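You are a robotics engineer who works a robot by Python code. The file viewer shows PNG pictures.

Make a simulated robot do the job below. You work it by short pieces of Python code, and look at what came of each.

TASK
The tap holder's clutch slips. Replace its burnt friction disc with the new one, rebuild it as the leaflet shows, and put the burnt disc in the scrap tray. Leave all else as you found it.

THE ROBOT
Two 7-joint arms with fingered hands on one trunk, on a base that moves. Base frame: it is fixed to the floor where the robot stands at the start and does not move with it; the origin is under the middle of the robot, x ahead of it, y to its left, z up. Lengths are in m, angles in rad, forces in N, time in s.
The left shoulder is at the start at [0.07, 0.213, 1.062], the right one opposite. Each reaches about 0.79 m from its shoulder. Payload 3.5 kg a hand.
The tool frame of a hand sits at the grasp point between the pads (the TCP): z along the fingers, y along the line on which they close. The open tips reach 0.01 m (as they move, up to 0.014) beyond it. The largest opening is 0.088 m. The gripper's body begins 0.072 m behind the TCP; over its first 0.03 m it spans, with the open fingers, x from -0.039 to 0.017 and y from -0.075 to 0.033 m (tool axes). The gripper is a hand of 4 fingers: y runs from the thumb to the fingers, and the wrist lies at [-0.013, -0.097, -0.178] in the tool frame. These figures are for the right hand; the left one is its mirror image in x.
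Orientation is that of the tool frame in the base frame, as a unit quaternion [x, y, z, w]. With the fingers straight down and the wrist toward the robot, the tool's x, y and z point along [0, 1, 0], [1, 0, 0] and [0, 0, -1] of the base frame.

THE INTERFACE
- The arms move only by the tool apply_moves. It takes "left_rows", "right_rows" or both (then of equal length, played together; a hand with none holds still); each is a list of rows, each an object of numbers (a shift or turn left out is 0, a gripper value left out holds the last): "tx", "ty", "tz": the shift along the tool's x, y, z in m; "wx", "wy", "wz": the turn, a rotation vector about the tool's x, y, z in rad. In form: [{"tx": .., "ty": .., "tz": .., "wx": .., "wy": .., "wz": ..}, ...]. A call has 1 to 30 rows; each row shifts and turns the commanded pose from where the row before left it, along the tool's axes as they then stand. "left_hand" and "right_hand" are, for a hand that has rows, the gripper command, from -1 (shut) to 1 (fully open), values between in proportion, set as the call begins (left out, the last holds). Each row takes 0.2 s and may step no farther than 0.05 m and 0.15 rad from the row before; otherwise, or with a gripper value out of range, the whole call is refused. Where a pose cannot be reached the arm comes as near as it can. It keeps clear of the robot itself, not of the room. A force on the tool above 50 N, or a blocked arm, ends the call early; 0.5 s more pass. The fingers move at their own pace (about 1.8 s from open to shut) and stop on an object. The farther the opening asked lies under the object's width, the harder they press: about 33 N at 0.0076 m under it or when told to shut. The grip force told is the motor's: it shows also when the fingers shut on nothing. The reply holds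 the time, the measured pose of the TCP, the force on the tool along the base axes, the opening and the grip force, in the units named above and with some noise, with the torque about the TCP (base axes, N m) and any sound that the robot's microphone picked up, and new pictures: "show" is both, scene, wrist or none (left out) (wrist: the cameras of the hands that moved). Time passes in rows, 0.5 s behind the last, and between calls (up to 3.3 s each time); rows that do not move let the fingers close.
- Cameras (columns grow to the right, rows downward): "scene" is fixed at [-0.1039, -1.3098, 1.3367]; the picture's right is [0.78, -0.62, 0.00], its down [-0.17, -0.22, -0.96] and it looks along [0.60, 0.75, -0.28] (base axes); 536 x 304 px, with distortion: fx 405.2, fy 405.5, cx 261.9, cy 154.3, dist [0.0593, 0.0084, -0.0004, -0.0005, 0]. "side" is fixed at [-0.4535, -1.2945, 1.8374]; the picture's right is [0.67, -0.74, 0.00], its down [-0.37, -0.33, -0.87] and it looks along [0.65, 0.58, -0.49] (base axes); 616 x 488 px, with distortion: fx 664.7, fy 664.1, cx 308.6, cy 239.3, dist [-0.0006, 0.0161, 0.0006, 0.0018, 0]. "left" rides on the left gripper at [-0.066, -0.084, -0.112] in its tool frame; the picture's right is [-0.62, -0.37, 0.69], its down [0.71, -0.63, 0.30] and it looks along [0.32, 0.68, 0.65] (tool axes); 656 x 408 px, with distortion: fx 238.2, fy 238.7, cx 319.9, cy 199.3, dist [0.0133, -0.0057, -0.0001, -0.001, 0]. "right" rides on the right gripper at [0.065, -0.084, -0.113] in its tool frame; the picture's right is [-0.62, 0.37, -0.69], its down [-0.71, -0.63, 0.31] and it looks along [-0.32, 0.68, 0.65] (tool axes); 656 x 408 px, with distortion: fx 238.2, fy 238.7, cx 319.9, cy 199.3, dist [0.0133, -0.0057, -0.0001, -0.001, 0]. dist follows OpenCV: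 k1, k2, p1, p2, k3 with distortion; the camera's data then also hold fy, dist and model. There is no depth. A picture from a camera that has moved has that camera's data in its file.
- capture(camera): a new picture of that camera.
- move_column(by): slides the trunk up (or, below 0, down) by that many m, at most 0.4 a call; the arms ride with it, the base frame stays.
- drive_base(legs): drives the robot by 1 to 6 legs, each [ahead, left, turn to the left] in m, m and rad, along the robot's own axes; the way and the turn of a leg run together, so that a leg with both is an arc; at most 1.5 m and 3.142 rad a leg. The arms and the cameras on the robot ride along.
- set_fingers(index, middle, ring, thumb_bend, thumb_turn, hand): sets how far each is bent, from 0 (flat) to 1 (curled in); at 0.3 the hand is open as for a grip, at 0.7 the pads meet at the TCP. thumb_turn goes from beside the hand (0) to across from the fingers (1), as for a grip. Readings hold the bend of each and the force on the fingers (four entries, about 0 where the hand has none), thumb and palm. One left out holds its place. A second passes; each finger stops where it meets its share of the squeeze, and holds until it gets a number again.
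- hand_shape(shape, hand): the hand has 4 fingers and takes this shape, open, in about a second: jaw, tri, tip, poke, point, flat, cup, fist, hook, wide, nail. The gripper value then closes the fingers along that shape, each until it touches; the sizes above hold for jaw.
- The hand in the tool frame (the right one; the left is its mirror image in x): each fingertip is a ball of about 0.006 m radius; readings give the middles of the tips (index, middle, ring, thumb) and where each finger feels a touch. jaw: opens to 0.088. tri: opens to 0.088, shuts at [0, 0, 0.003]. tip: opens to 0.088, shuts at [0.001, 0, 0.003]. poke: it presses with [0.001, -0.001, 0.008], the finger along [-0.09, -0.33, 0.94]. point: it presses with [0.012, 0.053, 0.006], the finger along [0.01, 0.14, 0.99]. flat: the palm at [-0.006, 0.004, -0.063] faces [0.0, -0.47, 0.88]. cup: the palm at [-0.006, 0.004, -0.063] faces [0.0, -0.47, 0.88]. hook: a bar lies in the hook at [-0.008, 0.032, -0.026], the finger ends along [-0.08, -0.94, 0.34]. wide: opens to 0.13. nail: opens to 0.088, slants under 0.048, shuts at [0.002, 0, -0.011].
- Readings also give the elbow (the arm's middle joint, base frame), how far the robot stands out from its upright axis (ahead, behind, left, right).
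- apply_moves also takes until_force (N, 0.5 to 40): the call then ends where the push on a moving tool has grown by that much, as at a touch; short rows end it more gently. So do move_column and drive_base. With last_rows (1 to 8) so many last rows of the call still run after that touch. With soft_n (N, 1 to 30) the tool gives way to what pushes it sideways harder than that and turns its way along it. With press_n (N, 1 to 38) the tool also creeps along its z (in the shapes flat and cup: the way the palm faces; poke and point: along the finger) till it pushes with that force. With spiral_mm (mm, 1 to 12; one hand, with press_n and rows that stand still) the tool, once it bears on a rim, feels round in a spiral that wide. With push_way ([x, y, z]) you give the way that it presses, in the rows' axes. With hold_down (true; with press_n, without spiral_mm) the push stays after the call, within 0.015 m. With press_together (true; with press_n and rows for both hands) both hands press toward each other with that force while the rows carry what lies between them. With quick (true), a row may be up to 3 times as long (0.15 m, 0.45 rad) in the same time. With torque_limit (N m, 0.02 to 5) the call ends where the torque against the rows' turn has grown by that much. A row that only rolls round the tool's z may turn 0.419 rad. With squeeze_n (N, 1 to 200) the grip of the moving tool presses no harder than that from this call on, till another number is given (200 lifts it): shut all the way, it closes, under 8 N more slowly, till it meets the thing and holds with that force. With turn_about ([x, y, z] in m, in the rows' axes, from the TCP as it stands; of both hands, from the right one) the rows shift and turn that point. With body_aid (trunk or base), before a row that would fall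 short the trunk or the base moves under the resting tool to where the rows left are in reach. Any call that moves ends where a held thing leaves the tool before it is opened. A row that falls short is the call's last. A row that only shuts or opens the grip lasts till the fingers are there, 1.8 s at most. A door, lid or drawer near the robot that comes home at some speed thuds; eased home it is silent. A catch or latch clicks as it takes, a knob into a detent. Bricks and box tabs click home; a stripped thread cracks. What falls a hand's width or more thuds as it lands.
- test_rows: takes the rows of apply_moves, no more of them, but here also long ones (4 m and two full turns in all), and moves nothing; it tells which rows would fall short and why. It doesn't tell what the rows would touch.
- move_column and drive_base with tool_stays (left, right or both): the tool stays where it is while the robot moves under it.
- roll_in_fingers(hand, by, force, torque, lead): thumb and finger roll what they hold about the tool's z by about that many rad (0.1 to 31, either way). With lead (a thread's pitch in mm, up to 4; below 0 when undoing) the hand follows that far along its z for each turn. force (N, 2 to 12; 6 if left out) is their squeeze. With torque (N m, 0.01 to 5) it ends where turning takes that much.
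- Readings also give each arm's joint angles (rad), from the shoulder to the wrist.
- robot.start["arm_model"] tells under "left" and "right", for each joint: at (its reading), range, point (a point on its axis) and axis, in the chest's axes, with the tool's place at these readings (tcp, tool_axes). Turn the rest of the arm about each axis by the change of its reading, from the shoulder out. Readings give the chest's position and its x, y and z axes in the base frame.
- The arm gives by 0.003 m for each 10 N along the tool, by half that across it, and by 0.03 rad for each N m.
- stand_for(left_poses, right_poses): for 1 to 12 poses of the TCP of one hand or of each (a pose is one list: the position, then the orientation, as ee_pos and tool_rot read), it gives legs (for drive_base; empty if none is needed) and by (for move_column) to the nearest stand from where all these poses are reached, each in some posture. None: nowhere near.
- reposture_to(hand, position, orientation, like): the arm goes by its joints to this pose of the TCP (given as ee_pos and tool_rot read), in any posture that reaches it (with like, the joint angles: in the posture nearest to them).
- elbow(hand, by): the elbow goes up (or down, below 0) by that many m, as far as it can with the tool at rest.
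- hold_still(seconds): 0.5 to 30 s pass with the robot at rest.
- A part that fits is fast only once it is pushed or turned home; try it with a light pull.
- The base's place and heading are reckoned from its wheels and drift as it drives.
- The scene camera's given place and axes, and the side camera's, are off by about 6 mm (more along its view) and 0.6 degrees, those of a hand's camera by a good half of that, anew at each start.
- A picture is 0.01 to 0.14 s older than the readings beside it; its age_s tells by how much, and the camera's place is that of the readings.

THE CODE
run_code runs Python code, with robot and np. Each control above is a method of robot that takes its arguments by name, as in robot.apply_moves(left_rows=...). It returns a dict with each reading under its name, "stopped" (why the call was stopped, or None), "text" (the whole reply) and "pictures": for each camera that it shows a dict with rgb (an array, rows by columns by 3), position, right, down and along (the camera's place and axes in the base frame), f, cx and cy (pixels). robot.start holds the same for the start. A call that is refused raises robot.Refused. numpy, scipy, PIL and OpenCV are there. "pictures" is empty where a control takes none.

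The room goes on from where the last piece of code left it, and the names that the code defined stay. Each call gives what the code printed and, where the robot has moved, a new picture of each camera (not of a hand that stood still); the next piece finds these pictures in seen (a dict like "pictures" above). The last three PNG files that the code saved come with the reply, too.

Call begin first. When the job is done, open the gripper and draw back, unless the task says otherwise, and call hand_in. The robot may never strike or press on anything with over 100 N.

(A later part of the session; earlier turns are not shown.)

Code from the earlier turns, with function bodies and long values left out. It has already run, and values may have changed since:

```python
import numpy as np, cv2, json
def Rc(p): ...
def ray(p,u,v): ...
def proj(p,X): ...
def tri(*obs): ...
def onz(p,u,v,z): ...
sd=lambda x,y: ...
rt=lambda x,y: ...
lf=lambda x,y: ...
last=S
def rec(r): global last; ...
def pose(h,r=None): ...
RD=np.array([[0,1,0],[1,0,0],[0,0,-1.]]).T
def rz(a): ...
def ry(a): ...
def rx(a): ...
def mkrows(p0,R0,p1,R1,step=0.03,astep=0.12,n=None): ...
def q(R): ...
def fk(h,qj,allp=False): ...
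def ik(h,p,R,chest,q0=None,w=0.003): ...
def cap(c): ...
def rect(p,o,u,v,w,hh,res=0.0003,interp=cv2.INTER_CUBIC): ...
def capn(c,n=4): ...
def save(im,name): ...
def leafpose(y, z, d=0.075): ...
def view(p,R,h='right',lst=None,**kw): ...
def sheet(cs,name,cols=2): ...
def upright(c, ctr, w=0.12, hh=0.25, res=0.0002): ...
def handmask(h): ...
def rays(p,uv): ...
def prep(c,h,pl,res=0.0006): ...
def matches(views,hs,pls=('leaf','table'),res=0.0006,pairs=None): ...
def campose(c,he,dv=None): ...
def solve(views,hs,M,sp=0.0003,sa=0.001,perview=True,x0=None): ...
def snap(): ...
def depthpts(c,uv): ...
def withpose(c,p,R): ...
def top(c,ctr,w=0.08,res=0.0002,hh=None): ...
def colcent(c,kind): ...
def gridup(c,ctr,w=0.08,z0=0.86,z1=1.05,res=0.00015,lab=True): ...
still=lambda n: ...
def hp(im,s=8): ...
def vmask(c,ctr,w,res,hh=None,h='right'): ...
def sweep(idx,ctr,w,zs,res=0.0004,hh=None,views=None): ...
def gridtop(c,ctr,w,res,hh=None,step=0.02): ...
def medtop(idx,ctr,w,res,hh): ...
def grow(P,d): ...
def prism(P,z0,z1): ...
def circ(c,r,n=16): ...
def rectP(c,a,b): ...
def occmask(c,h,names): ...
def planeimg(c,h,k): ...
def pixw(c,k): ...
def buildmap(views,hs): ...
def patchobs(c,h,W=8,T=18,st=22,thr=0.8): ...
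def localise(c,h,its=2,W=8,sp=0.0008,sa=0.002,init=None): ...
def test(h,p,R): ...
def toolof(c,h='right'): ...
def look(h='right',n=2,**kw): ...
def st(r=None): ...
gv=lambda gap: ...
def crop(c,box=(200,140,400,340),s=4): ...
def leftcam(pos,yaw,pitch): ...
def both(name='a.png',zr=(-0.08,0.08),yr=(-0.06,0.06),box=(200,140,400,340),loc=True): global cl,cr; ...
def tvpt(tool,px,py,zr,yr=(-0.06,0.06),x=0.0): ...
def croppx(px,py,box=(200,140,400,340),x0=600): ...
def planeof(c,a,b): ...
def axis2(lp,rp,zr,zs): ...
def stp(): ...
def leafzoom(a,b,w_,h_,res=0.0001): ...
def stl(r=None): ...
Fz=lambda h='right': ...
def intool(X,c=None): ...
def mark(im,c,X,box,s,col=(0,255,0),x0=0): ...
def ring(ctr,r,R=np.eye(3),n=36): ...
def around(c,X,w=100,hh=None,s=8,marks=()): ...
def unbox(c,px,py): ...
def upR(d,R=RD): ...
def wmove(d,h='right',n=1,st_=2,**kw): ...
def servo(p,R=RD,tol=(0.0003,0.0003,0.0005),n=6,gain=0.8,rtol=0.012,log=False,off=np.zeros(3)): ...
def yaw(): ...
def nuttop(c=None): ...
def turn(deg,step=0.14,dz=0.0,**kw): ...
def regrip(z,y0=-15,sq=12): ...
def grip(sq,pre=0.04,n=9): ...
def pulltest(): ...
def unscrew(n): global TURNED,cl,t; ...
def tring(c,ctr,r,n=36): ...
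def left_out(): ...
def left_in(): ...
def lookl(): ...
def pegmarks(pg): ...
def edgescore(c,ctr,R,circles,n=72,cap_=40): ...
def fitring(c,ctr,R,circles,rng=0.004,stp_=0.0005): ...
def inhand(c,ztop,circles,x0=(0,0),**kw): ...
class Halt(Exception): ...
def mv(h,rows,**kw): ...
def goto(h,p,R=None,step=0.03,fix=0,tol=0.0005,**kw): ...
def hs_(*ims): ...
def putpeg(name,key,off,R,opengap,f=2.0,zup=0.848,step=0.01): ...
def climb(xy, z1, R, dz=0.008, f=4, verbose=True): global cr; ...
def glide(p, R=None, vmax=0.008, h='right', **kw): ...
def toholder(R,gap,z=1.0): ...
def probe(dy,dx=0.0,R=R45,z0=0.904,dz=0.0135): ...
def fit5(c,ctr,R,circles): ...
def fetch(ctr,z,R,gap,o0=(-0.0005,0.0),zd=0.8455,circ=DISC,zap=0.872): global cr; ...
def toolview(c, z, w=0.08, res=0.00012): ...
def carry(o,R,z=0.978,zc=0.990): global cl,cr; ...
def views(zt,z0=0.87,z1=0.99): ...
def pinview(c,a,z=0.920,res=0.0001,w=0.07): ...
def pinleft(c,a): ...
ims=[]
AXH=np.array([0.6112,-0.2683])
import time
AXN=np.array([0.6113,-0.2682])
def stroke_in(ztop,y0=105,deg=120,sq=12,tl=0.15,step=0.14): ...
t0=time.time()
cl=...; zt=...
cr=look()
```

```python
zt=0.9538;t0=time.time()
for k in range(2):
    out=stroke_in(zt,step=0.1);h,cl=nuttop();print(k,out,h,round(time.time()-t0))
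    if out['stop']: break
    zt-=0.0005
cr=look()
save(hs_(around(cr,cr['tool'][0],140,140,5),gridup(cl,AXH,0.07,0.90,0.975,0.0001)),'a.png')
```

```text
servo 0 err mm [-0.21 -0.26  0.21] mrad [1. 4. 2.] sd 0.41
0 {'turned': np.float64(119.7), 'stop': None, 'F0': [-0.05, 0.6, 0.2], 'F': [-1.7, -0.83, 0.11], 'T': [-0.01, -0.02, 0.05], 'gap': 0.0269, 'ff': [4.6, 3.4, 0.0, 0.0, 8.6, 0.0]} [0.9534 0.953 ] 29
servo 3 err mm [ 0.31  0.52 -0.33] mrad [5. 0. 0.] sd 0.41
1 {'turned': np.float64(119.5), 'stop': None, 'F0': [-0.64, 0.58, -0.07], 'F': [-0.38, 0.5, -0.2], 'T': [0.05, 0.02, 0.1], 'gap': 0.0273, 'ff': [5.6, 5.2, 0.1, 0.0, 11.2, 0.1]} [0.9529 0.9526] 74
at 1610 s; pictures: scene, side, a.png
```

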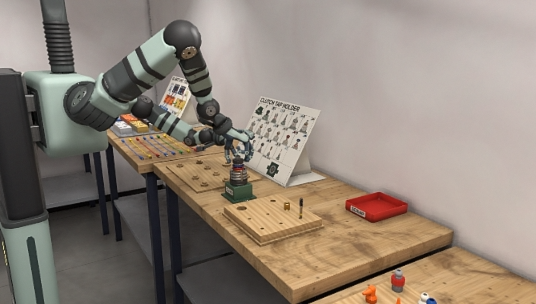

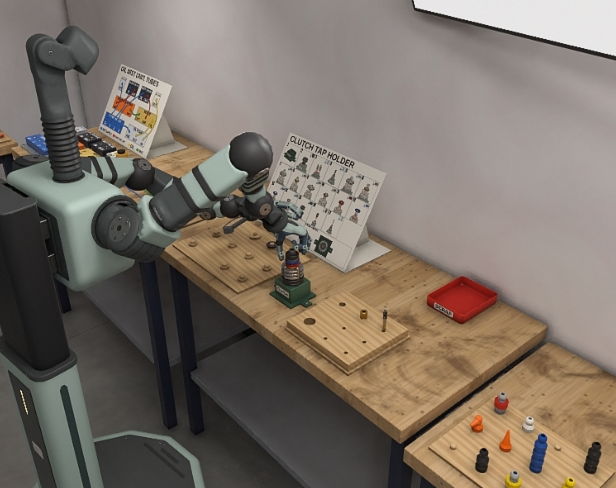

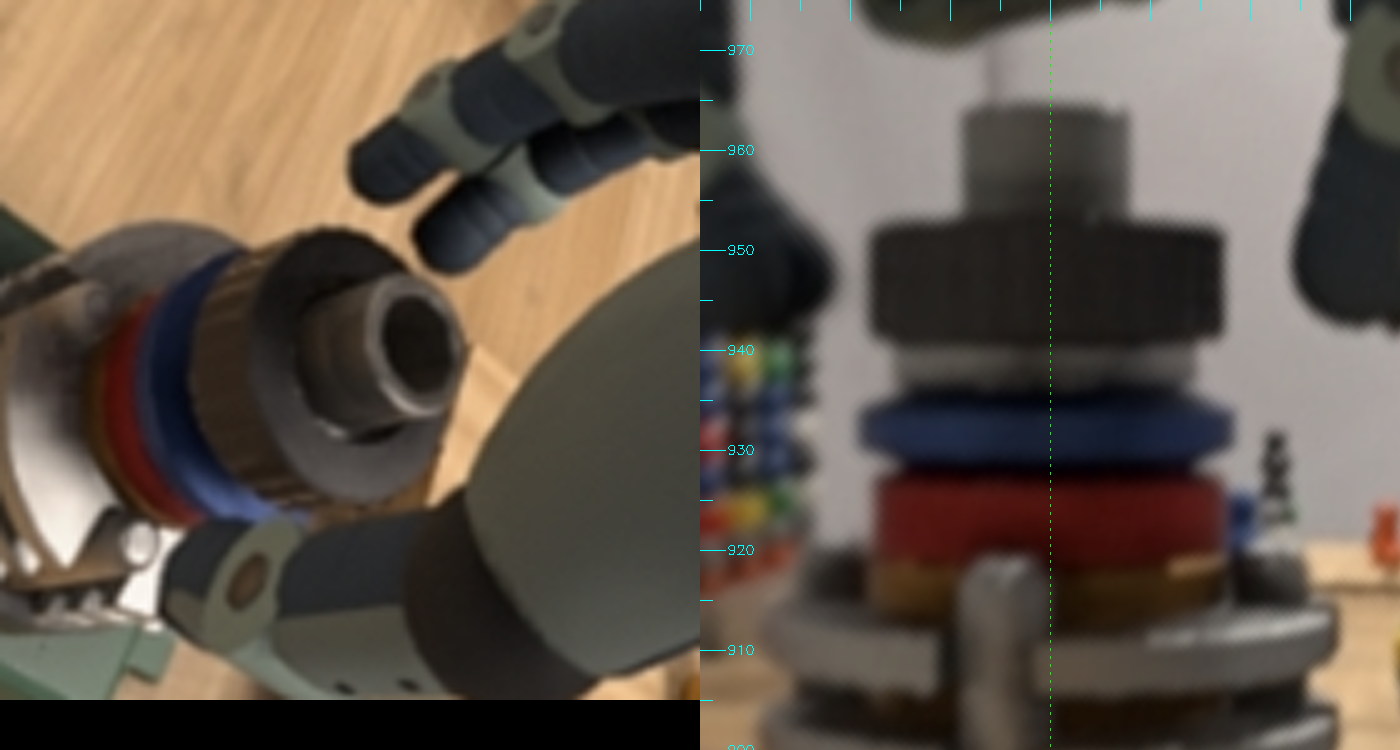

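```python
def Tz(n=3):
    v=[last['right_ft_torque'][2]]
    for i in range(n-1): mv('right',still(1));v.append(last['right_ft_torque'][2])
    return np.mean(v)
mv('right',still(3),right_hand=gv(0.049))
turn(105-yaw())
R=rz(105)@RD;tg=np.array([*AXN,0.9527-0.0025])-R@np.array([0,-0.0005,0])
c=servo(tg,R,tol=(0.0005,0.0005,0.0006),n=3)
grip(18,pre=0.04,n=7);st();print('T0',Tz())
for k in range(8):
    r=turn(-15,dz=-0.00006,step=0.07,torque_limit=0.25,turn_about=[0,-0.0005,0]);t=Tz()
    print(k,round(yaw(),1),'Tz',round(t,3),last['right_ft_force'],last['right_finger_gap'],last['right_finger forces'],r['stopped'],[l for l in r['text'].split('\n') if 'heard' in l or 'sound' in l])
    if r['stopped'] or t>0.26: break
mv('right',still(5),right_hand=gv(0.049))
h,cl=nuttop();print(h)
cr=look()
save(hs_(around(cr,cr['tool'][0],140,140,5),gridup(cl,AXH,0.07,0.90,0.975,0.0001)),'a.png')
```

```text
servo 1 err mm [-0.31  0.07  0.1 ] mrad [4. 4. 2.] sd 0.4
pos [0.6111, -0.2673, 0.9501] F [-0.36, 0.45, 0.14] T [-0.01, 0.02, -0.01] gap 0.027 grip 17.1 ff [7.1, 7.8, 0.0, 0.0, 13.7, 0.1] tips [[7.1, 19.6, 2.7], [-7.2, 19.8, 2.4], [1.0, -21.1, 1.9]] stop None [('right_touch', [[0.0062, 0.0163, 0.0032], [-0.0069, 0.015, 0.0035], None, [-0.0002, -0.017, 0.0011]])]
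T0 -0.03333333333333333
0 90.5 Tz 0.127 [0.2, 0.3, 0.1] 0.0254 [10.0, 8.4, 0.0, 0.1, 15.3, 0.0] None []
1 75.4 Tz 0.153 [-0.4, -1.0, -0.5] 0.025 [8.2, 7.7, 0.0, 0.1, 14.7, 0.0] None []
2 60.5 Tz 0.17 [-0.8, 0.5, -0.1] 0.0241 [8.1, 8.1, 0.0, 0.1, 14.9, 0.0] None []
3 45.4 Tz 0.22 [-1.7, 0.6, 0.3] 0.0242 [9.5, 7.8, 0.0, 0.0, 15.0, 0.0] None []
4 30.8 Tz 0.203 [-2.0, 1.8, 0.9] 0.0242 [9.8, 7.7, 0.1, 0.1, 15.4, 0.1] None []
5 15.5 Tz 0.23 [-0.1, 3.5, -0.5] 0.0246 [10.0, 8.0, 0.0, 0.0, 15.3, 0.0] None []
6 0.5 Tz 0.277 [0.4, 2.8, 0.3] 0.0245 [9.8, 7.9, 0.0, 0.0, 15.1, 0.0] None []
[0.9525 0.9524]
at 1637 s; pictures: scene, right, side, a.png
```

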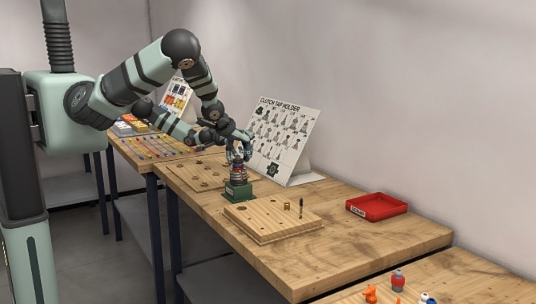

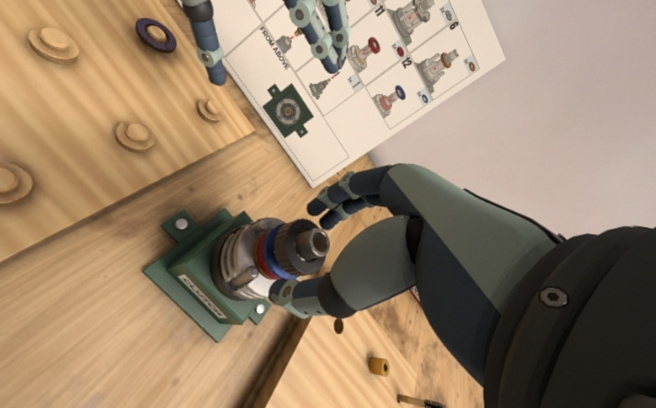

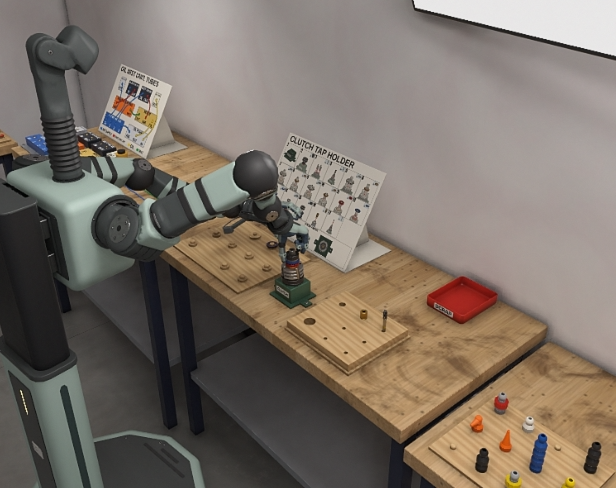

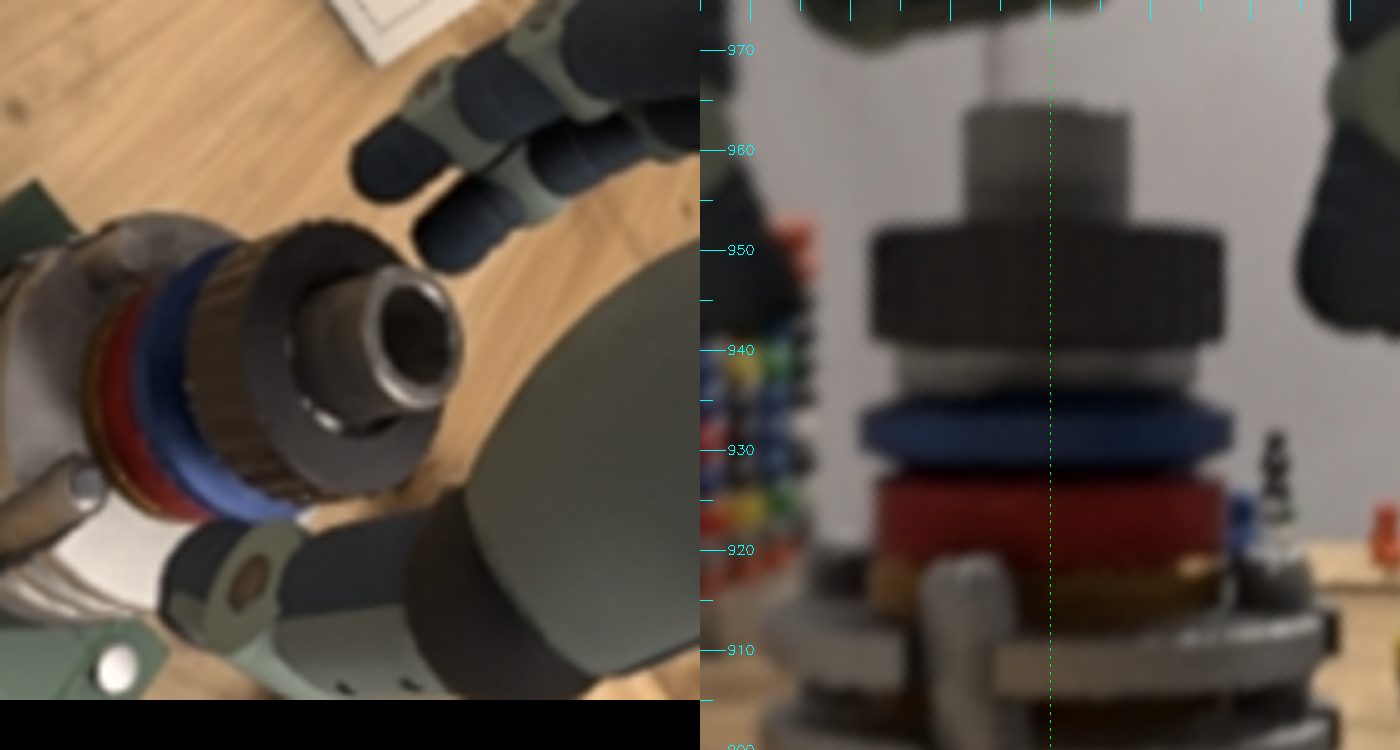

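```python
turn(45-yaw())
R=rz(45)@RD;tg=np.array([*AXN,0.9524-0.0025])-R@np.array([0,-0.0005,0])
c=servo(tg,R,tol=(0.0005,0.0005,0.0006),n=3)
grip(20,pre=0.04,n=7);st();print('T0',Tz())
for k in range(5):
    r=turn(-7,dz=-0.00003,step=0.05,torque_limit=0.33,turn_about=[0,-0.0005,0]);t=Tz(4)
    print(k,round(yaw(),1),'Tz',round(t,3),last['right_ft_force'],last['right_finger_gap'],last['right_finger forces'],r['stopped'],[l for l in r['text'].split('\n') if 'heard' in l or 'sound' in l])
    if r['stopped'] or t>0.32: break
mv('right',still(5),right_hand=gv(0.049))
turn(-10-yaw())
h,cl=nuttop();print(h,nuttop()[0],nuttop()[0])
cr=look()
save(hs_(around(cr,cr['tool'][0],140,140,5),gridup(cl,AXH,0.07,0.90,0.975,0.0001)),'a.png')
```

```text
servo 1 err mm [-0.29 -0.    0.22] mrad [-1. -6.  2.] sd 0.19
pos [0.612, -0.2681, 0.9496] F [-0.25, 0.28, 0.06] T [-0.01, -0.02, 0.0] gap 0.0237 grip 19.6 ff [8.4, 9.5, 0.0, 0.1, 19.0, 0.1] tips [[8.2, 17.5, 3.3], [-8.4, 19.5, 2.8], [0.5, -19.2, 2.1]] stop None [('right_touch', [[0.0073, 0.0158, 0.0029], [-0.007, 0.0154, 0.0034], None, [0.0002, -0.0173, 0.0017]])]
T0 -0.01
0 38.2 Tz 0.112 [-0.4, 2.9, 2.1] 0.0234 [10.2, 11.4, 0.0, 0.0, 18.5, 0.0] None []
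1 31.7 Tz 0.26 [0.5, 2.2, 3.2] 0.0235 [11.5, 10.5, 0.0, 0.0, 16.8, 0.0] None []
2 24.7 Tz 0.315 [0.5, 3.7, 0.4] 0.0239 [11.1, 10.3, 0.0, 0.0, 16.9, 0.1] None []
3 17.6 Tz 0.245 [-1.7, 0.6, -1.0] 0.0233 [13.1, 10.0, 0.0, 0.1, 18.8, 0.0] None []
4 10.9 Tz 0.315 [-1.3, 3.0, 0.0] 0.0233 [14.9, 9.8, 0.0, 0.0, 19.4, 0.0] None []
[0.9526 0.9523] [0.9526 0.9523] [0.9527 0.9523]
at 1659 s; pictures: scene, right, side, a.png
```

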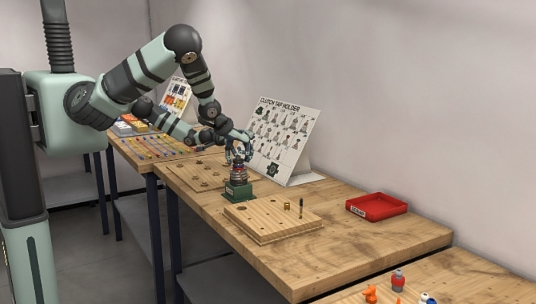

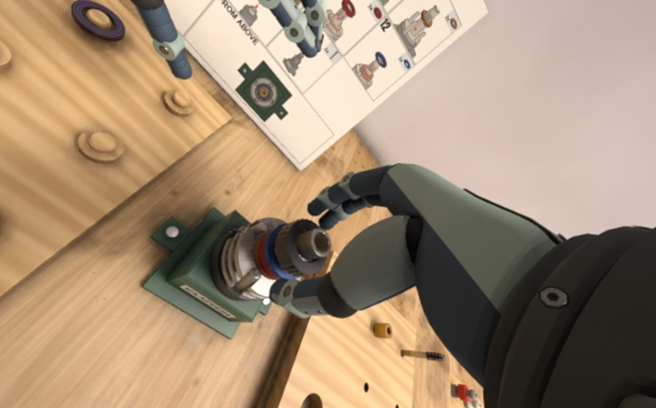

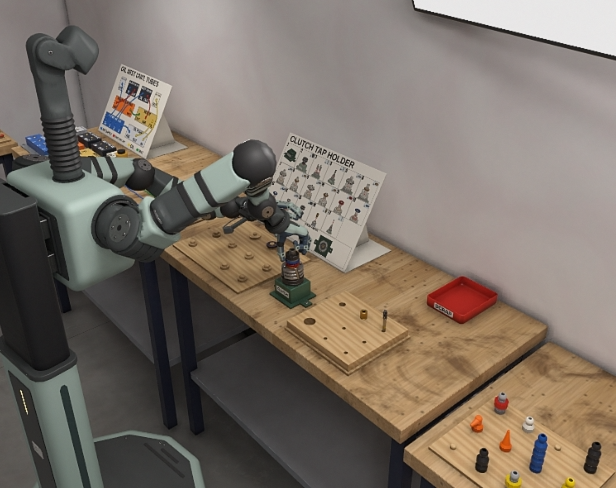

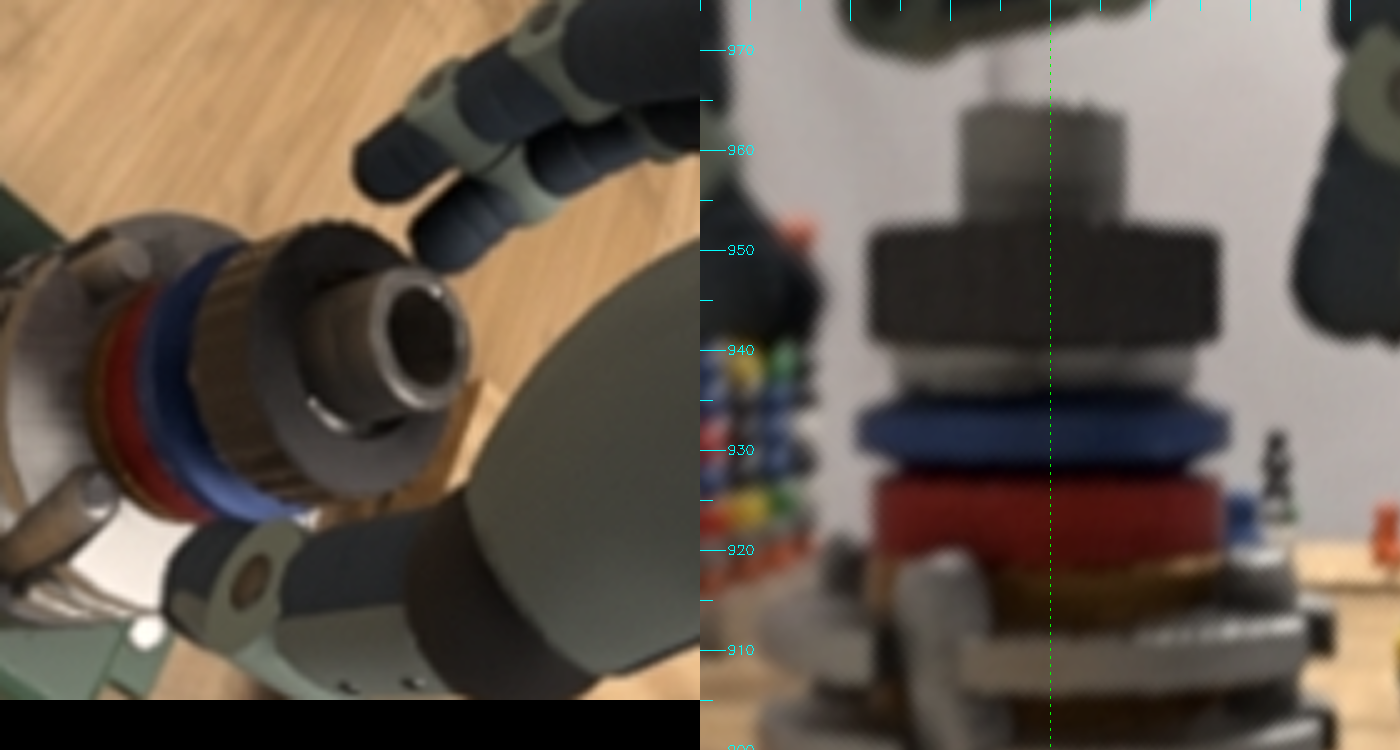

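```python
goto('right',[*AXH,0.975],rz(30)@RD,step=0.012,right_hand=gv(0.08))
cr=look();cl=lookl()
save(hs_(pinview(cr,-17,w=0.08,res=0.00011),gridup(cl,AXH,0.08,0.865,0.97,0.00012)),'a.png')
save(around(cr,np.array([*AXH,0.90]),130,130,7),'b.png')
```

```text
at 1660 s; pictures: scene, right, side, a.png, b.png
```

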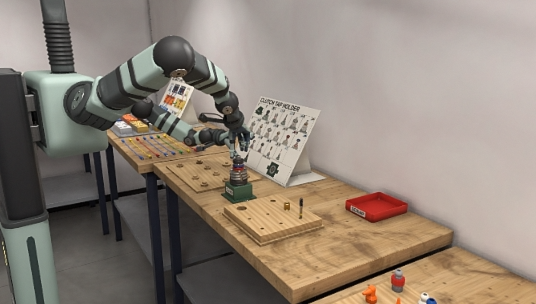

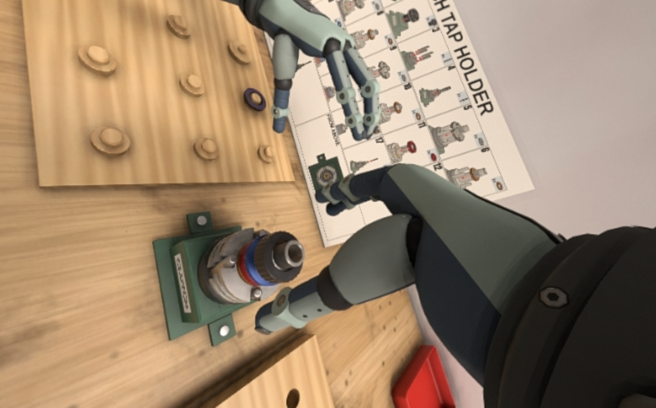

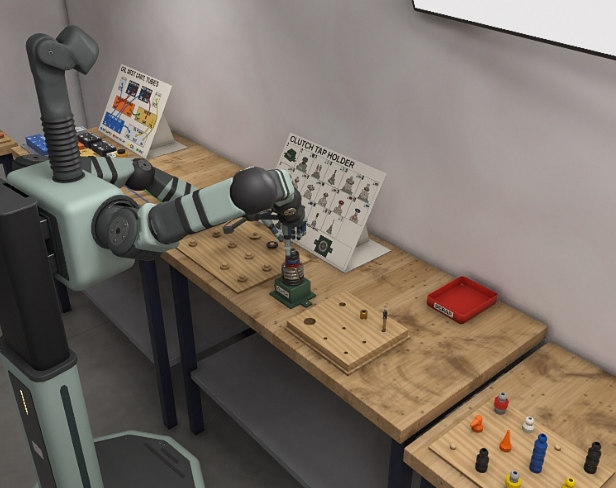

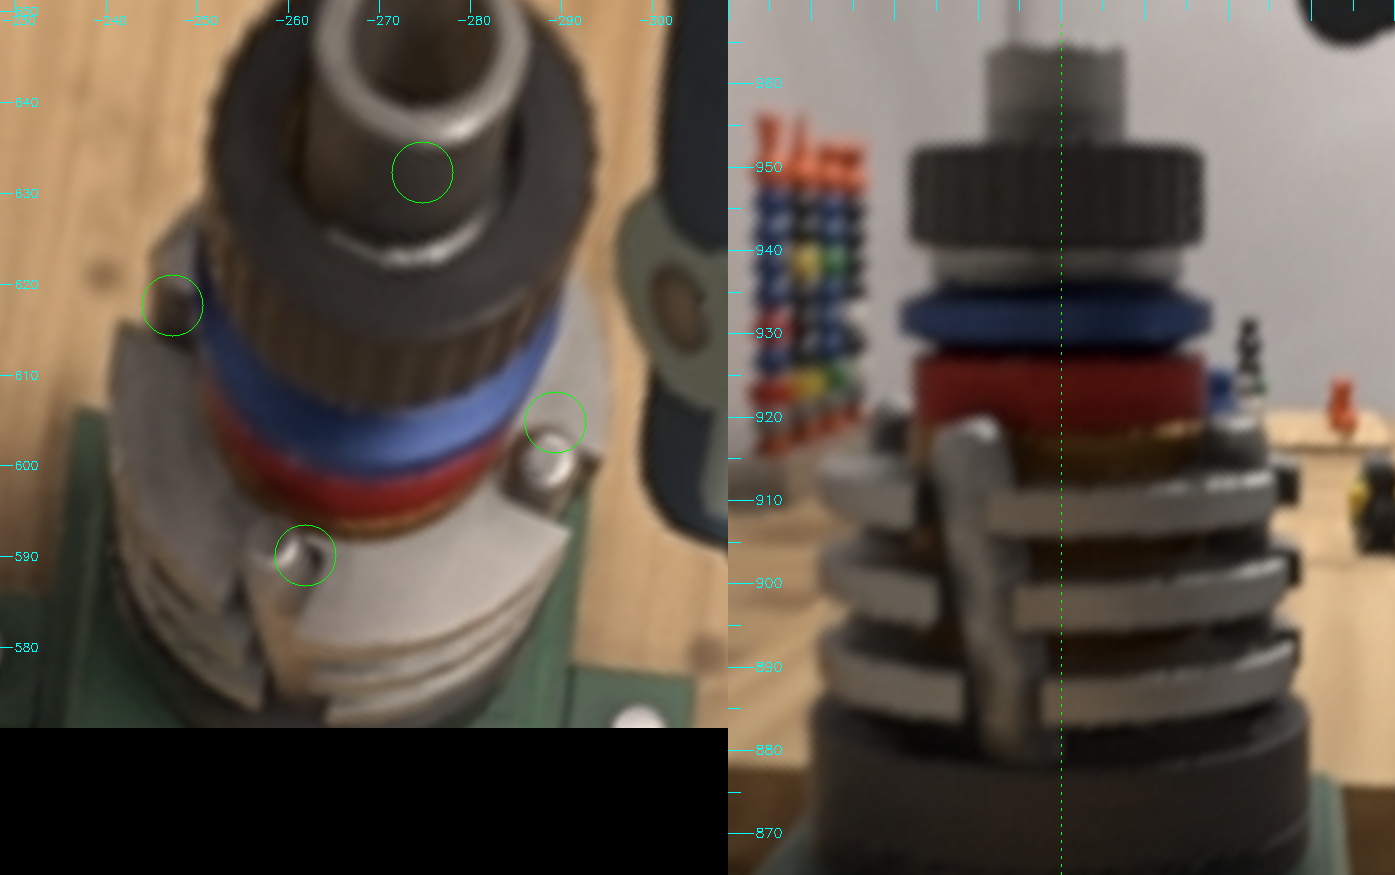

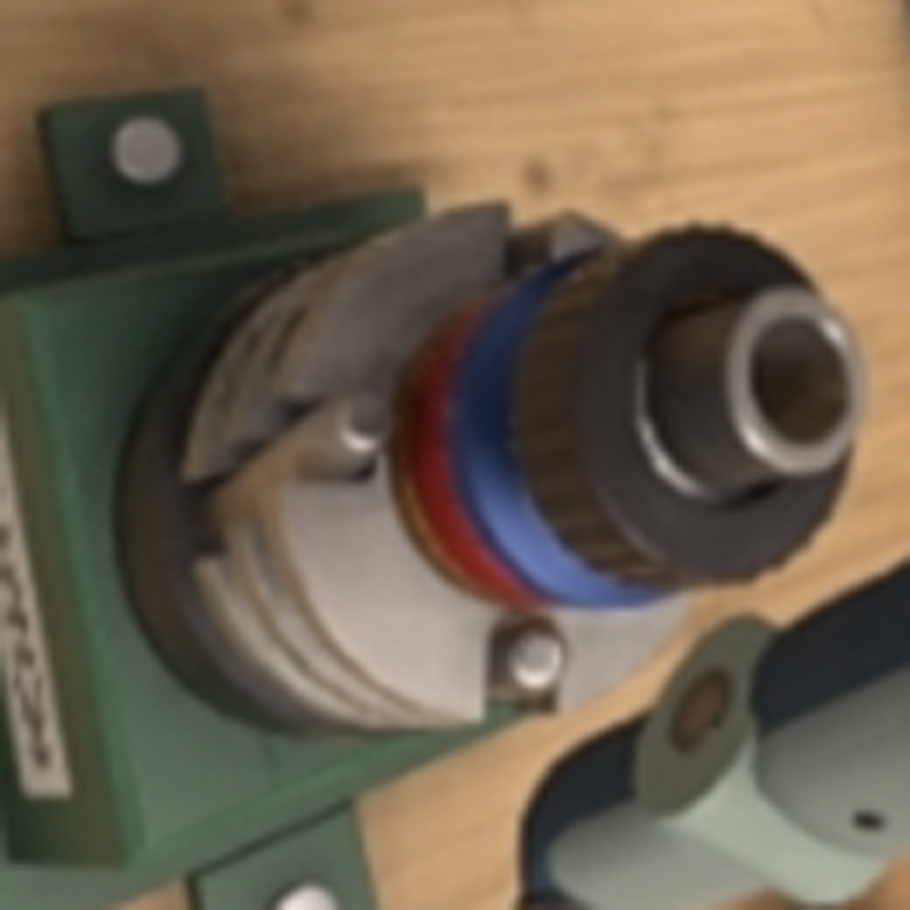

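```python
print(np.array(last['right_fingertips'])*1e3,last['right_bend'])
RP=rz(21)@RD
xy=AXN-(RP@np.array([0,-0.0005,0]))[:2]
goto('right',[*xy,0.955],RP,step=0.01,right_hand=gv(0.07),until_force=2)
ok=climb(xy,0.9158,RP,dz=0.008,f=1.5)
st();cl=lookl()
print(np.array(last['right_fingertips'])*1e3,last['right_bend'])
save(hs_(around(cr,np.array([*AXH,0.92]),180,180,4),gridup(cl,AXH,0.10,0.875,0.985,0.00015)),'a.png')
```

```text
[[  6.4  46.7   3.8]
 [ -7.7  46.2   4.2]
 [-21.4  -6.5 -47.6]
 [ -0.1 -46.3   1.9]] [0.33, 0.34, 0.96, 0.33, 0.98]
   at [ 611.  -270.3  954.2] F [-0.02, 0.01, 0.19] gap 0.0717
   at [ 611.4 -268.4  946.9] F [0.13, 0.01, -0.31] gap 0.0717
   at [ 611.9 -269.1  939. ] F [0.32, 0.01, 0.39] gap 0.0717
   at [ 610.8 -267.8  931.3] F [0.09, -0.07, 0.02] gap 0.0717
  (touch stop: stopped in row 6)
   stop at [ 612.7 -268.1  923.8] [1.1, -0.1, 0.3]
pos [0.6116, -0.2678, 0.9249] F [1.1, -0.1, 0.3] T [0.03, 0.01, 0.01] gap 0.0717 grip 0.1 ff [0.0, 0.0, 0.8, 0.0, 0.0, 0.0] tips [[7.3, 41.6, 3.6], [-7.0, 40.6, 4.0], [-0.3, -41.3, 2.5]] stop stopped in row 6 (right hand): the force on the tool changed by as much as was asked; the commanded pose now lies on the row's line, as far along as the tool got [('right_touch', [None, None, [-0.0164, -0.0027, -0.0276], None])]
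[[  7.3  41.6   3.6]
 [ -7.   40.6   4. ]
 [-20.4  -6.  -45.3]
 [ -0.3 -41.3   2.5]] [0.38, 0.38, 0.95, 0.38, 0.98]
at 1669 s; pictures: scene, right, side, a.png
```

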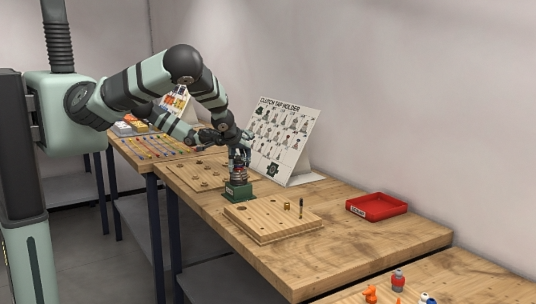

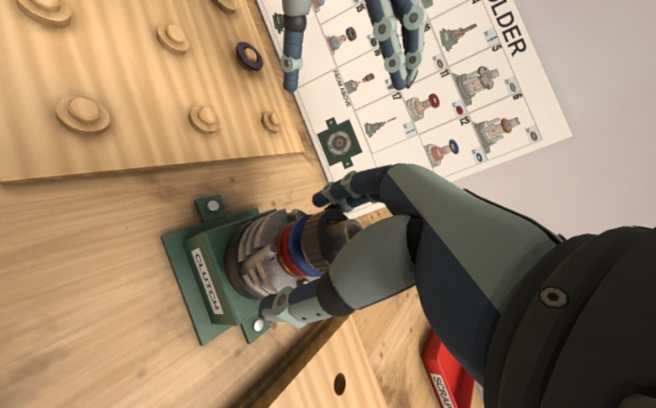

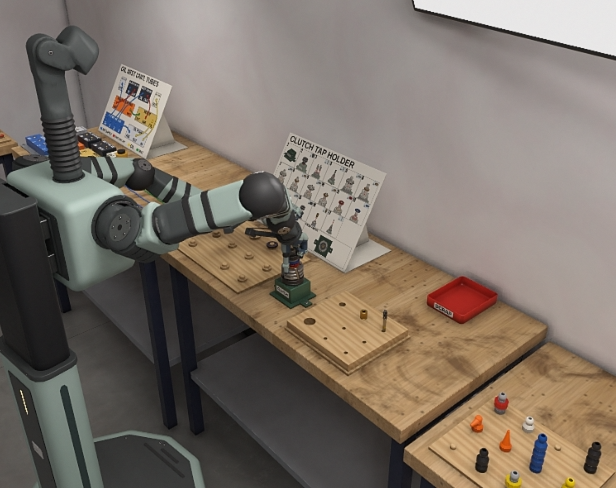

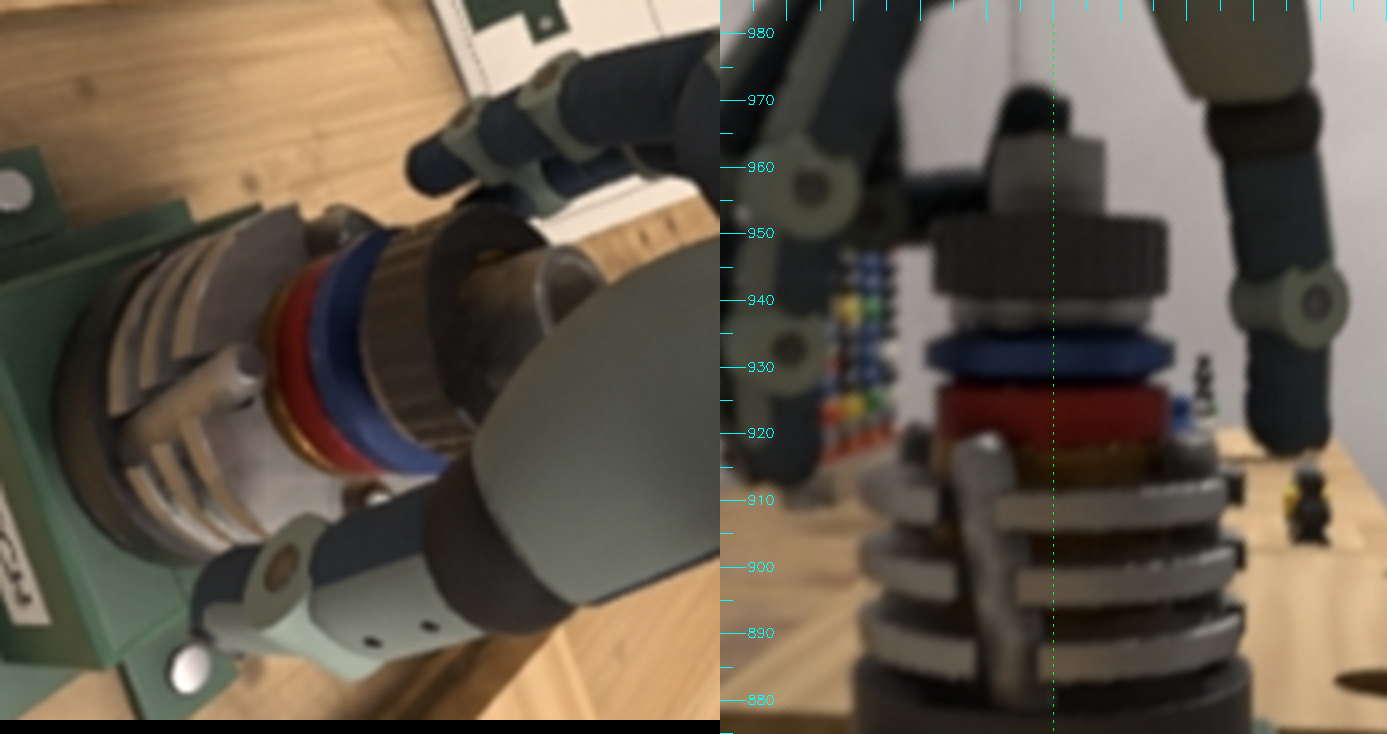

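```python
goto('right',[*xy,0.975],RP,step=0.01)
r=rec(robot.set_fingers(ring=0.22,hand='right'));r=rec(robot.set_fingers(ring=0.22,hand='right'))
print(np.array(last['right_fingertips'])*1e3,last['right_bend'],last['right_shape'])
goto('right',[*xy,0.945],RP,step=0.01,until_force=2)
ok=climb(xy,0.9158,RP,dz=0.008,f=1.5)
st();cl=lookl()
print(np.array(last['right_fingertips'])*1e3,last['right_bend'])
save(hs_(around(cr,np.array([*AXH,0.92]),180,180,4),gridup(cl,AXH,0.10,0.875,0.985,0.00015)),'a.png')
```

```text
[[  7.3  41.6   3.6]
 [ -7.   40.6   4. ]
 [-21.6  23.3 -10. ]
 [ -0.3 -41.3   2.5]] [0.38, 0.38, 0.59, 0.37, 0.98] fingers
   at [ 611.3 -268.6  945.8] F [-0.16, -0.28, 0.36] gap 0.0678
   at [ 612.6 -268.2  936.6] F [0.1, 0.09, 0.4] gap 0.0677
   at [ 611.8 -267.1  929. ] F [-0.13, -0.03, -0.1] gap 0.0677
   at [ 611.7 -268.3  921.1] F [-0.03, -0.05, 0.2] gap 0.0677
   at [ 611.8 -267.5  916.3] F [0.19, -0.02, -0.05] gap 0.0677
pos [0.6101, -0.2666, 0.9164] F [0.19, -0.02, -0.05] T [0.01, 0.01, 0.0] gap 0.0677 grip 0.0 ff [0.0, 0.1, 0.0, 0.0, 0.0, 0.1] tips [[7.3, 41.6, 3.6], [-7.0, 40.6, 4.0], [-0.6, -41.1, 3.2]] stop None []
[[  7.3  41.6   3.6]
 [ -7.   40.6   4. ]
 [-23.5  60.   -2.6]
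 [ -0.6 -41.1   3.2]] [0.38, 0.38, 0.22, 0.37, 0.98]
at 1682 s; pictures: scene, right, side, a.png
```

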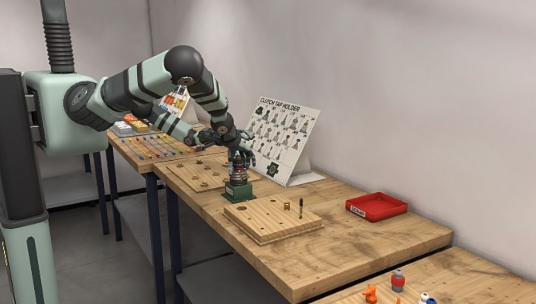

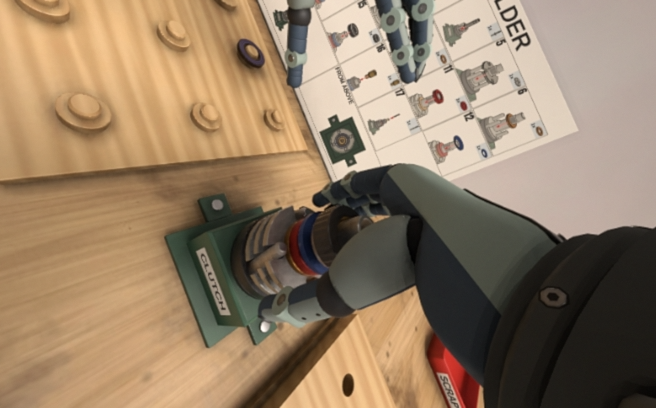

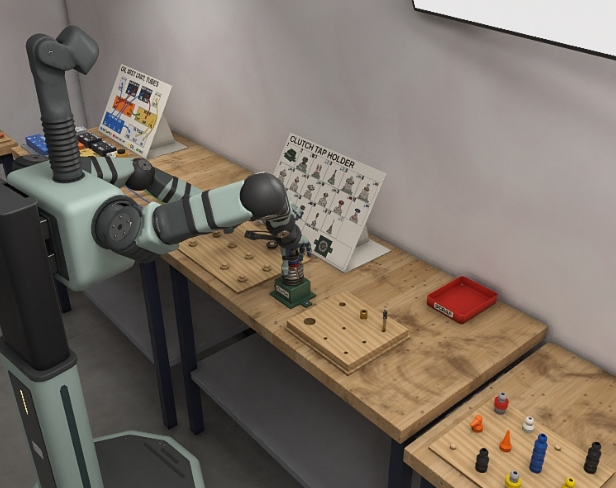

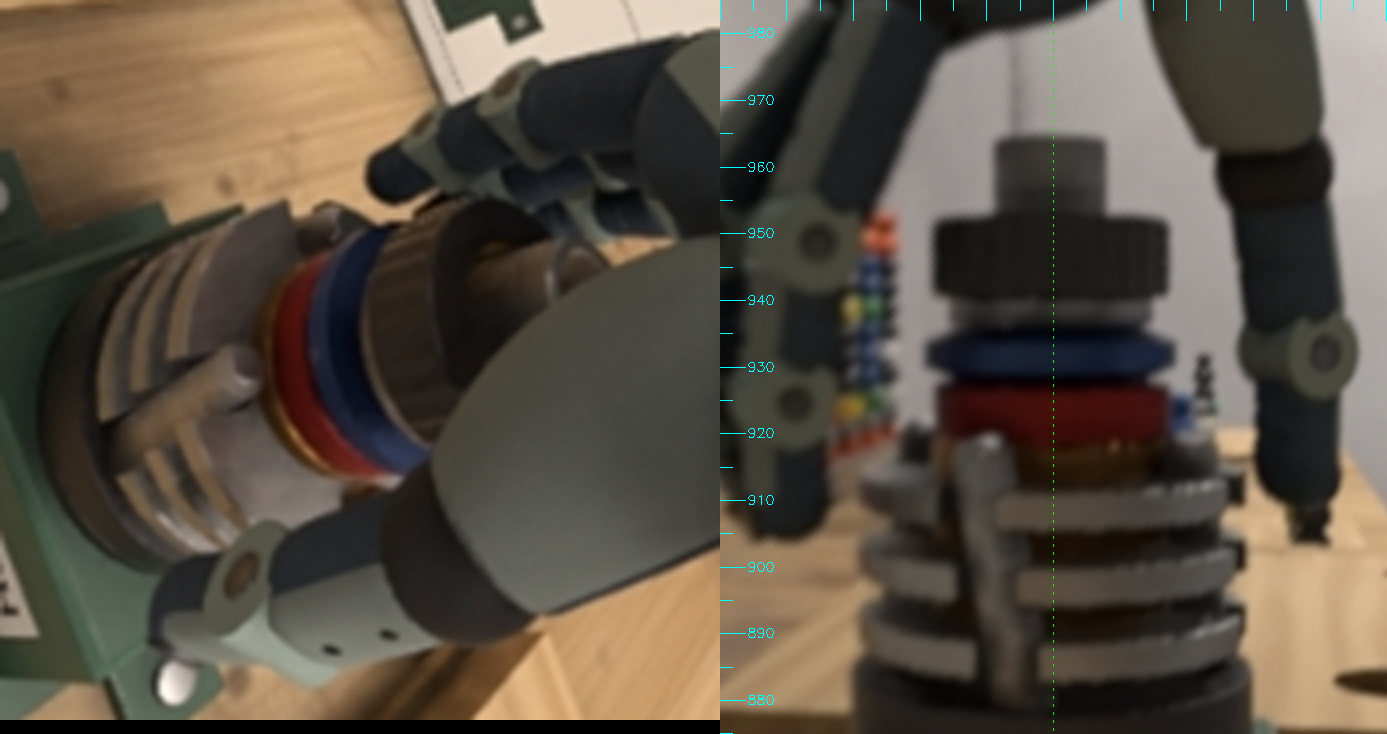

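```python
cr=servo([*xy,0.9148],RP,tol=(0.0005,0.0005,0.0005),n=3)
mv('right',still(1),squeeze_n=16)
for i in range(2): r=rec(robot.set_fingers(index=0.6,middle=0.6,thumb_bend=0.6,hand='right'))
mv('right',still(3));st();print(last['right_bend'],'T0',Tz())
ims=[]
for k in range(2):
    r=turn(4,step=0.025,torque_limit=0.5,turn_about=[0,-0.0005,0]);t=Tz(3)
    print(k,round(yaw(),1),'Tz',round(t,3),last['right_ft_force'],last['right_finger forces'],r['stopped'])
    cl=lookl();ims.append(gridup(cl,AXH,0.09,0.87,0.97,0.00013))
    if r['stopped']: break
save(hs_(*ims),'a.png')
```

```text
servo 3 err mm [-0.05  0.2  -0.71] mrad [ 3. -4. -5.] sd 0.15
pos [0.6129, -0.2674, 0.9166] F [0.72, -0.53, 1.29] T [0.02, 0.08, 0.0] gap 0.045 grip 7.4 ff [2.6, 2.7, 0.0, 0.0, 8.5, 0.0] tips [[6.7, 29.5, 5.2], [-9.1, 26.8, 3.5], [2.4, -31.6, 4.3]] stop None [('right_touch', [[0.0066, 0.0267, 0.0055], [-0.0079, 0.0269, 0.0037], None, [0.0024, -0.0292, 0.0036]])]
pos [0.6129, -0.2693, 0.9162] F [1.38, -0.53, 1.42] T [0.05, -0.26, -0.01] gap 0.0446 grip 0.0 ff [0.0, 0.0, 0.0, 0.1, 0.1, 0.0] tips [[6.2, 27.7, 4.8], [-9.1, 26.8, 3.5], [0.7, -30.4, 4.7]] stop stopped in row 1 (right hand): the held thing left the tool; the commanded pose is now the measured one []
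Traceback (most recent call last):
  File "code143", line 4, in <module>
    mv('right',still(3));st();print(last['right_bend'],'T0',Tz())
                                                            ~~^^
  File "code138", line 3, in Tz
    for i in range(n-1): mv('right',still(1));v.append(last['right_ft_torque'][2])
                         ~~^^^^^^^^^^^^^^^^^^
  File "code60", line 10, in mv
    st(r);raise Halt(r['stopped'])
          ^^^^^^^^^^^^^^^^^^^^^^^^
Halt: stopped in row 1 (right hand): the held thing left the tool; the commanded pose is now the measured one
at 1689 s; pictures: scene, right, side
```

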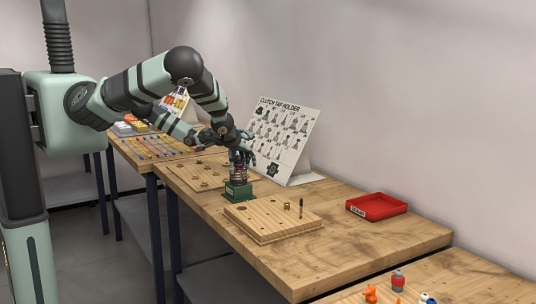

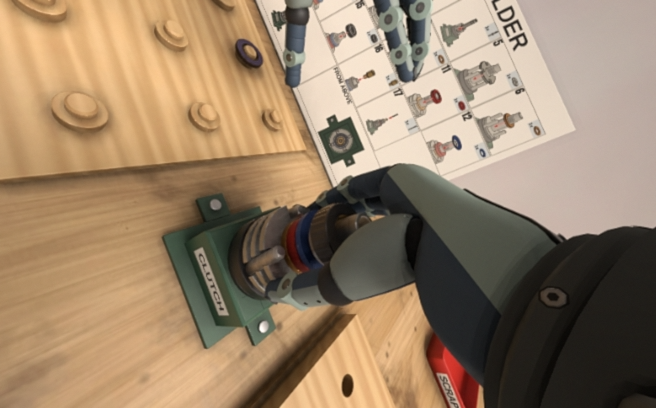

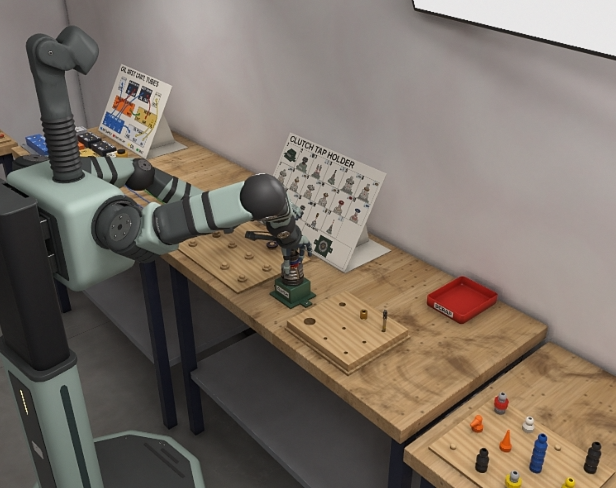

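```python
print(last['text'])
cr=look();cl=lookl();print(cr['tool'][0])
save(hs_(around(cr,np.array([*AXH,0.92]),180,180,4),gridup(cl,AXH,0.10,0.865,0.985,0.00014)),'a.png')
```

```text
time: 1688.5
left_ee_pos: [0.7051, -0.1663, 0.9509]
left_tool_rot: [0.869, 0.094, 0.049, 0.483]
left_ft_force: [-0.6, 0.2, -0.7]
left_mean force: [0.18, 0.33, 0.08]
left_ft_torque: [0.01, 0.0, 0.0]
left_finger_gap: 0.0879
left_gripper_force: 0.1
left_shape: jaw
left_bend: [0.3, 0.3, 0.3, 0.3, 0.97]
left_finger forces: [0.1, 0.1, 0.0, 0.1, 0.0, 0.1]
left_fingertips: [[-0.0053, 0.0488, 0.0019], [0.0089, 0.0498, 0.0027], [0.0222, 0.0499, -0.0001], [0.0001, -0.05, 0.0013]]
left_joint angles: [1.342, 0.058, 0.948, 0.867, -0.829, -0.377, -1.311]
left_elbow: [0.4858, 0.2084, 1.077]
right_ee_pos: [0.6129, -0.2693, 0.9162]
right_tool_rot: [0.569, 0.822, 0.005, 0.002]
right_ft_force: [1.3, 0.4, -0.6]
right_mean force: [1.38, -0.53, 1.42]
right_ft_torque: [0.05, -0.26, -0.01]
right_finger_gap: 0.0446
right_gripper_force: 0.0
right_shape: fingers
right_bend: [0.49, 0.51, 0.22, 0.37, 0.99]
right_finger forces: [0.0, 0.0, 0.0, 0.1, 0.1, 0.0]
right_fingertips: [[0.0062, 0.0277, 0.0048], [-0.0091, 0.0268, 0.0035], [-0.0235, 0.06, -0.0026], [0.0007, -0.0304, 0.0047]]
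right_joint angles: [2.424, 0.967, 0.358, 2.098, 0.405, 0.176, -1.031]
right_elbow: [0.3354, -0.4487, 1.2735]
right joints allow a turn about the tool's z of: [4.538, -3.316]
trunk travel left (down, up): [-0.723, 0.117]
robot x, y, heading: [0.1298, 0.0018, -0.001]
stands out: [0.61, 0.265, 0.283, 0.53]
chest position: [0.1348, -0.001, 1.1594]
chest axes: [[1.0, -0.0001, -0.0033], [0.0001, 1.0, 0.0015], [0.0033, -0.0015, 1.0]]
stopped in row 1 (right hand): the held thing left the tool; the commanded pose is now the measured one
[ 0.6124 -0.2681  0.9162]
at 1693 s; pictures: a.png
```

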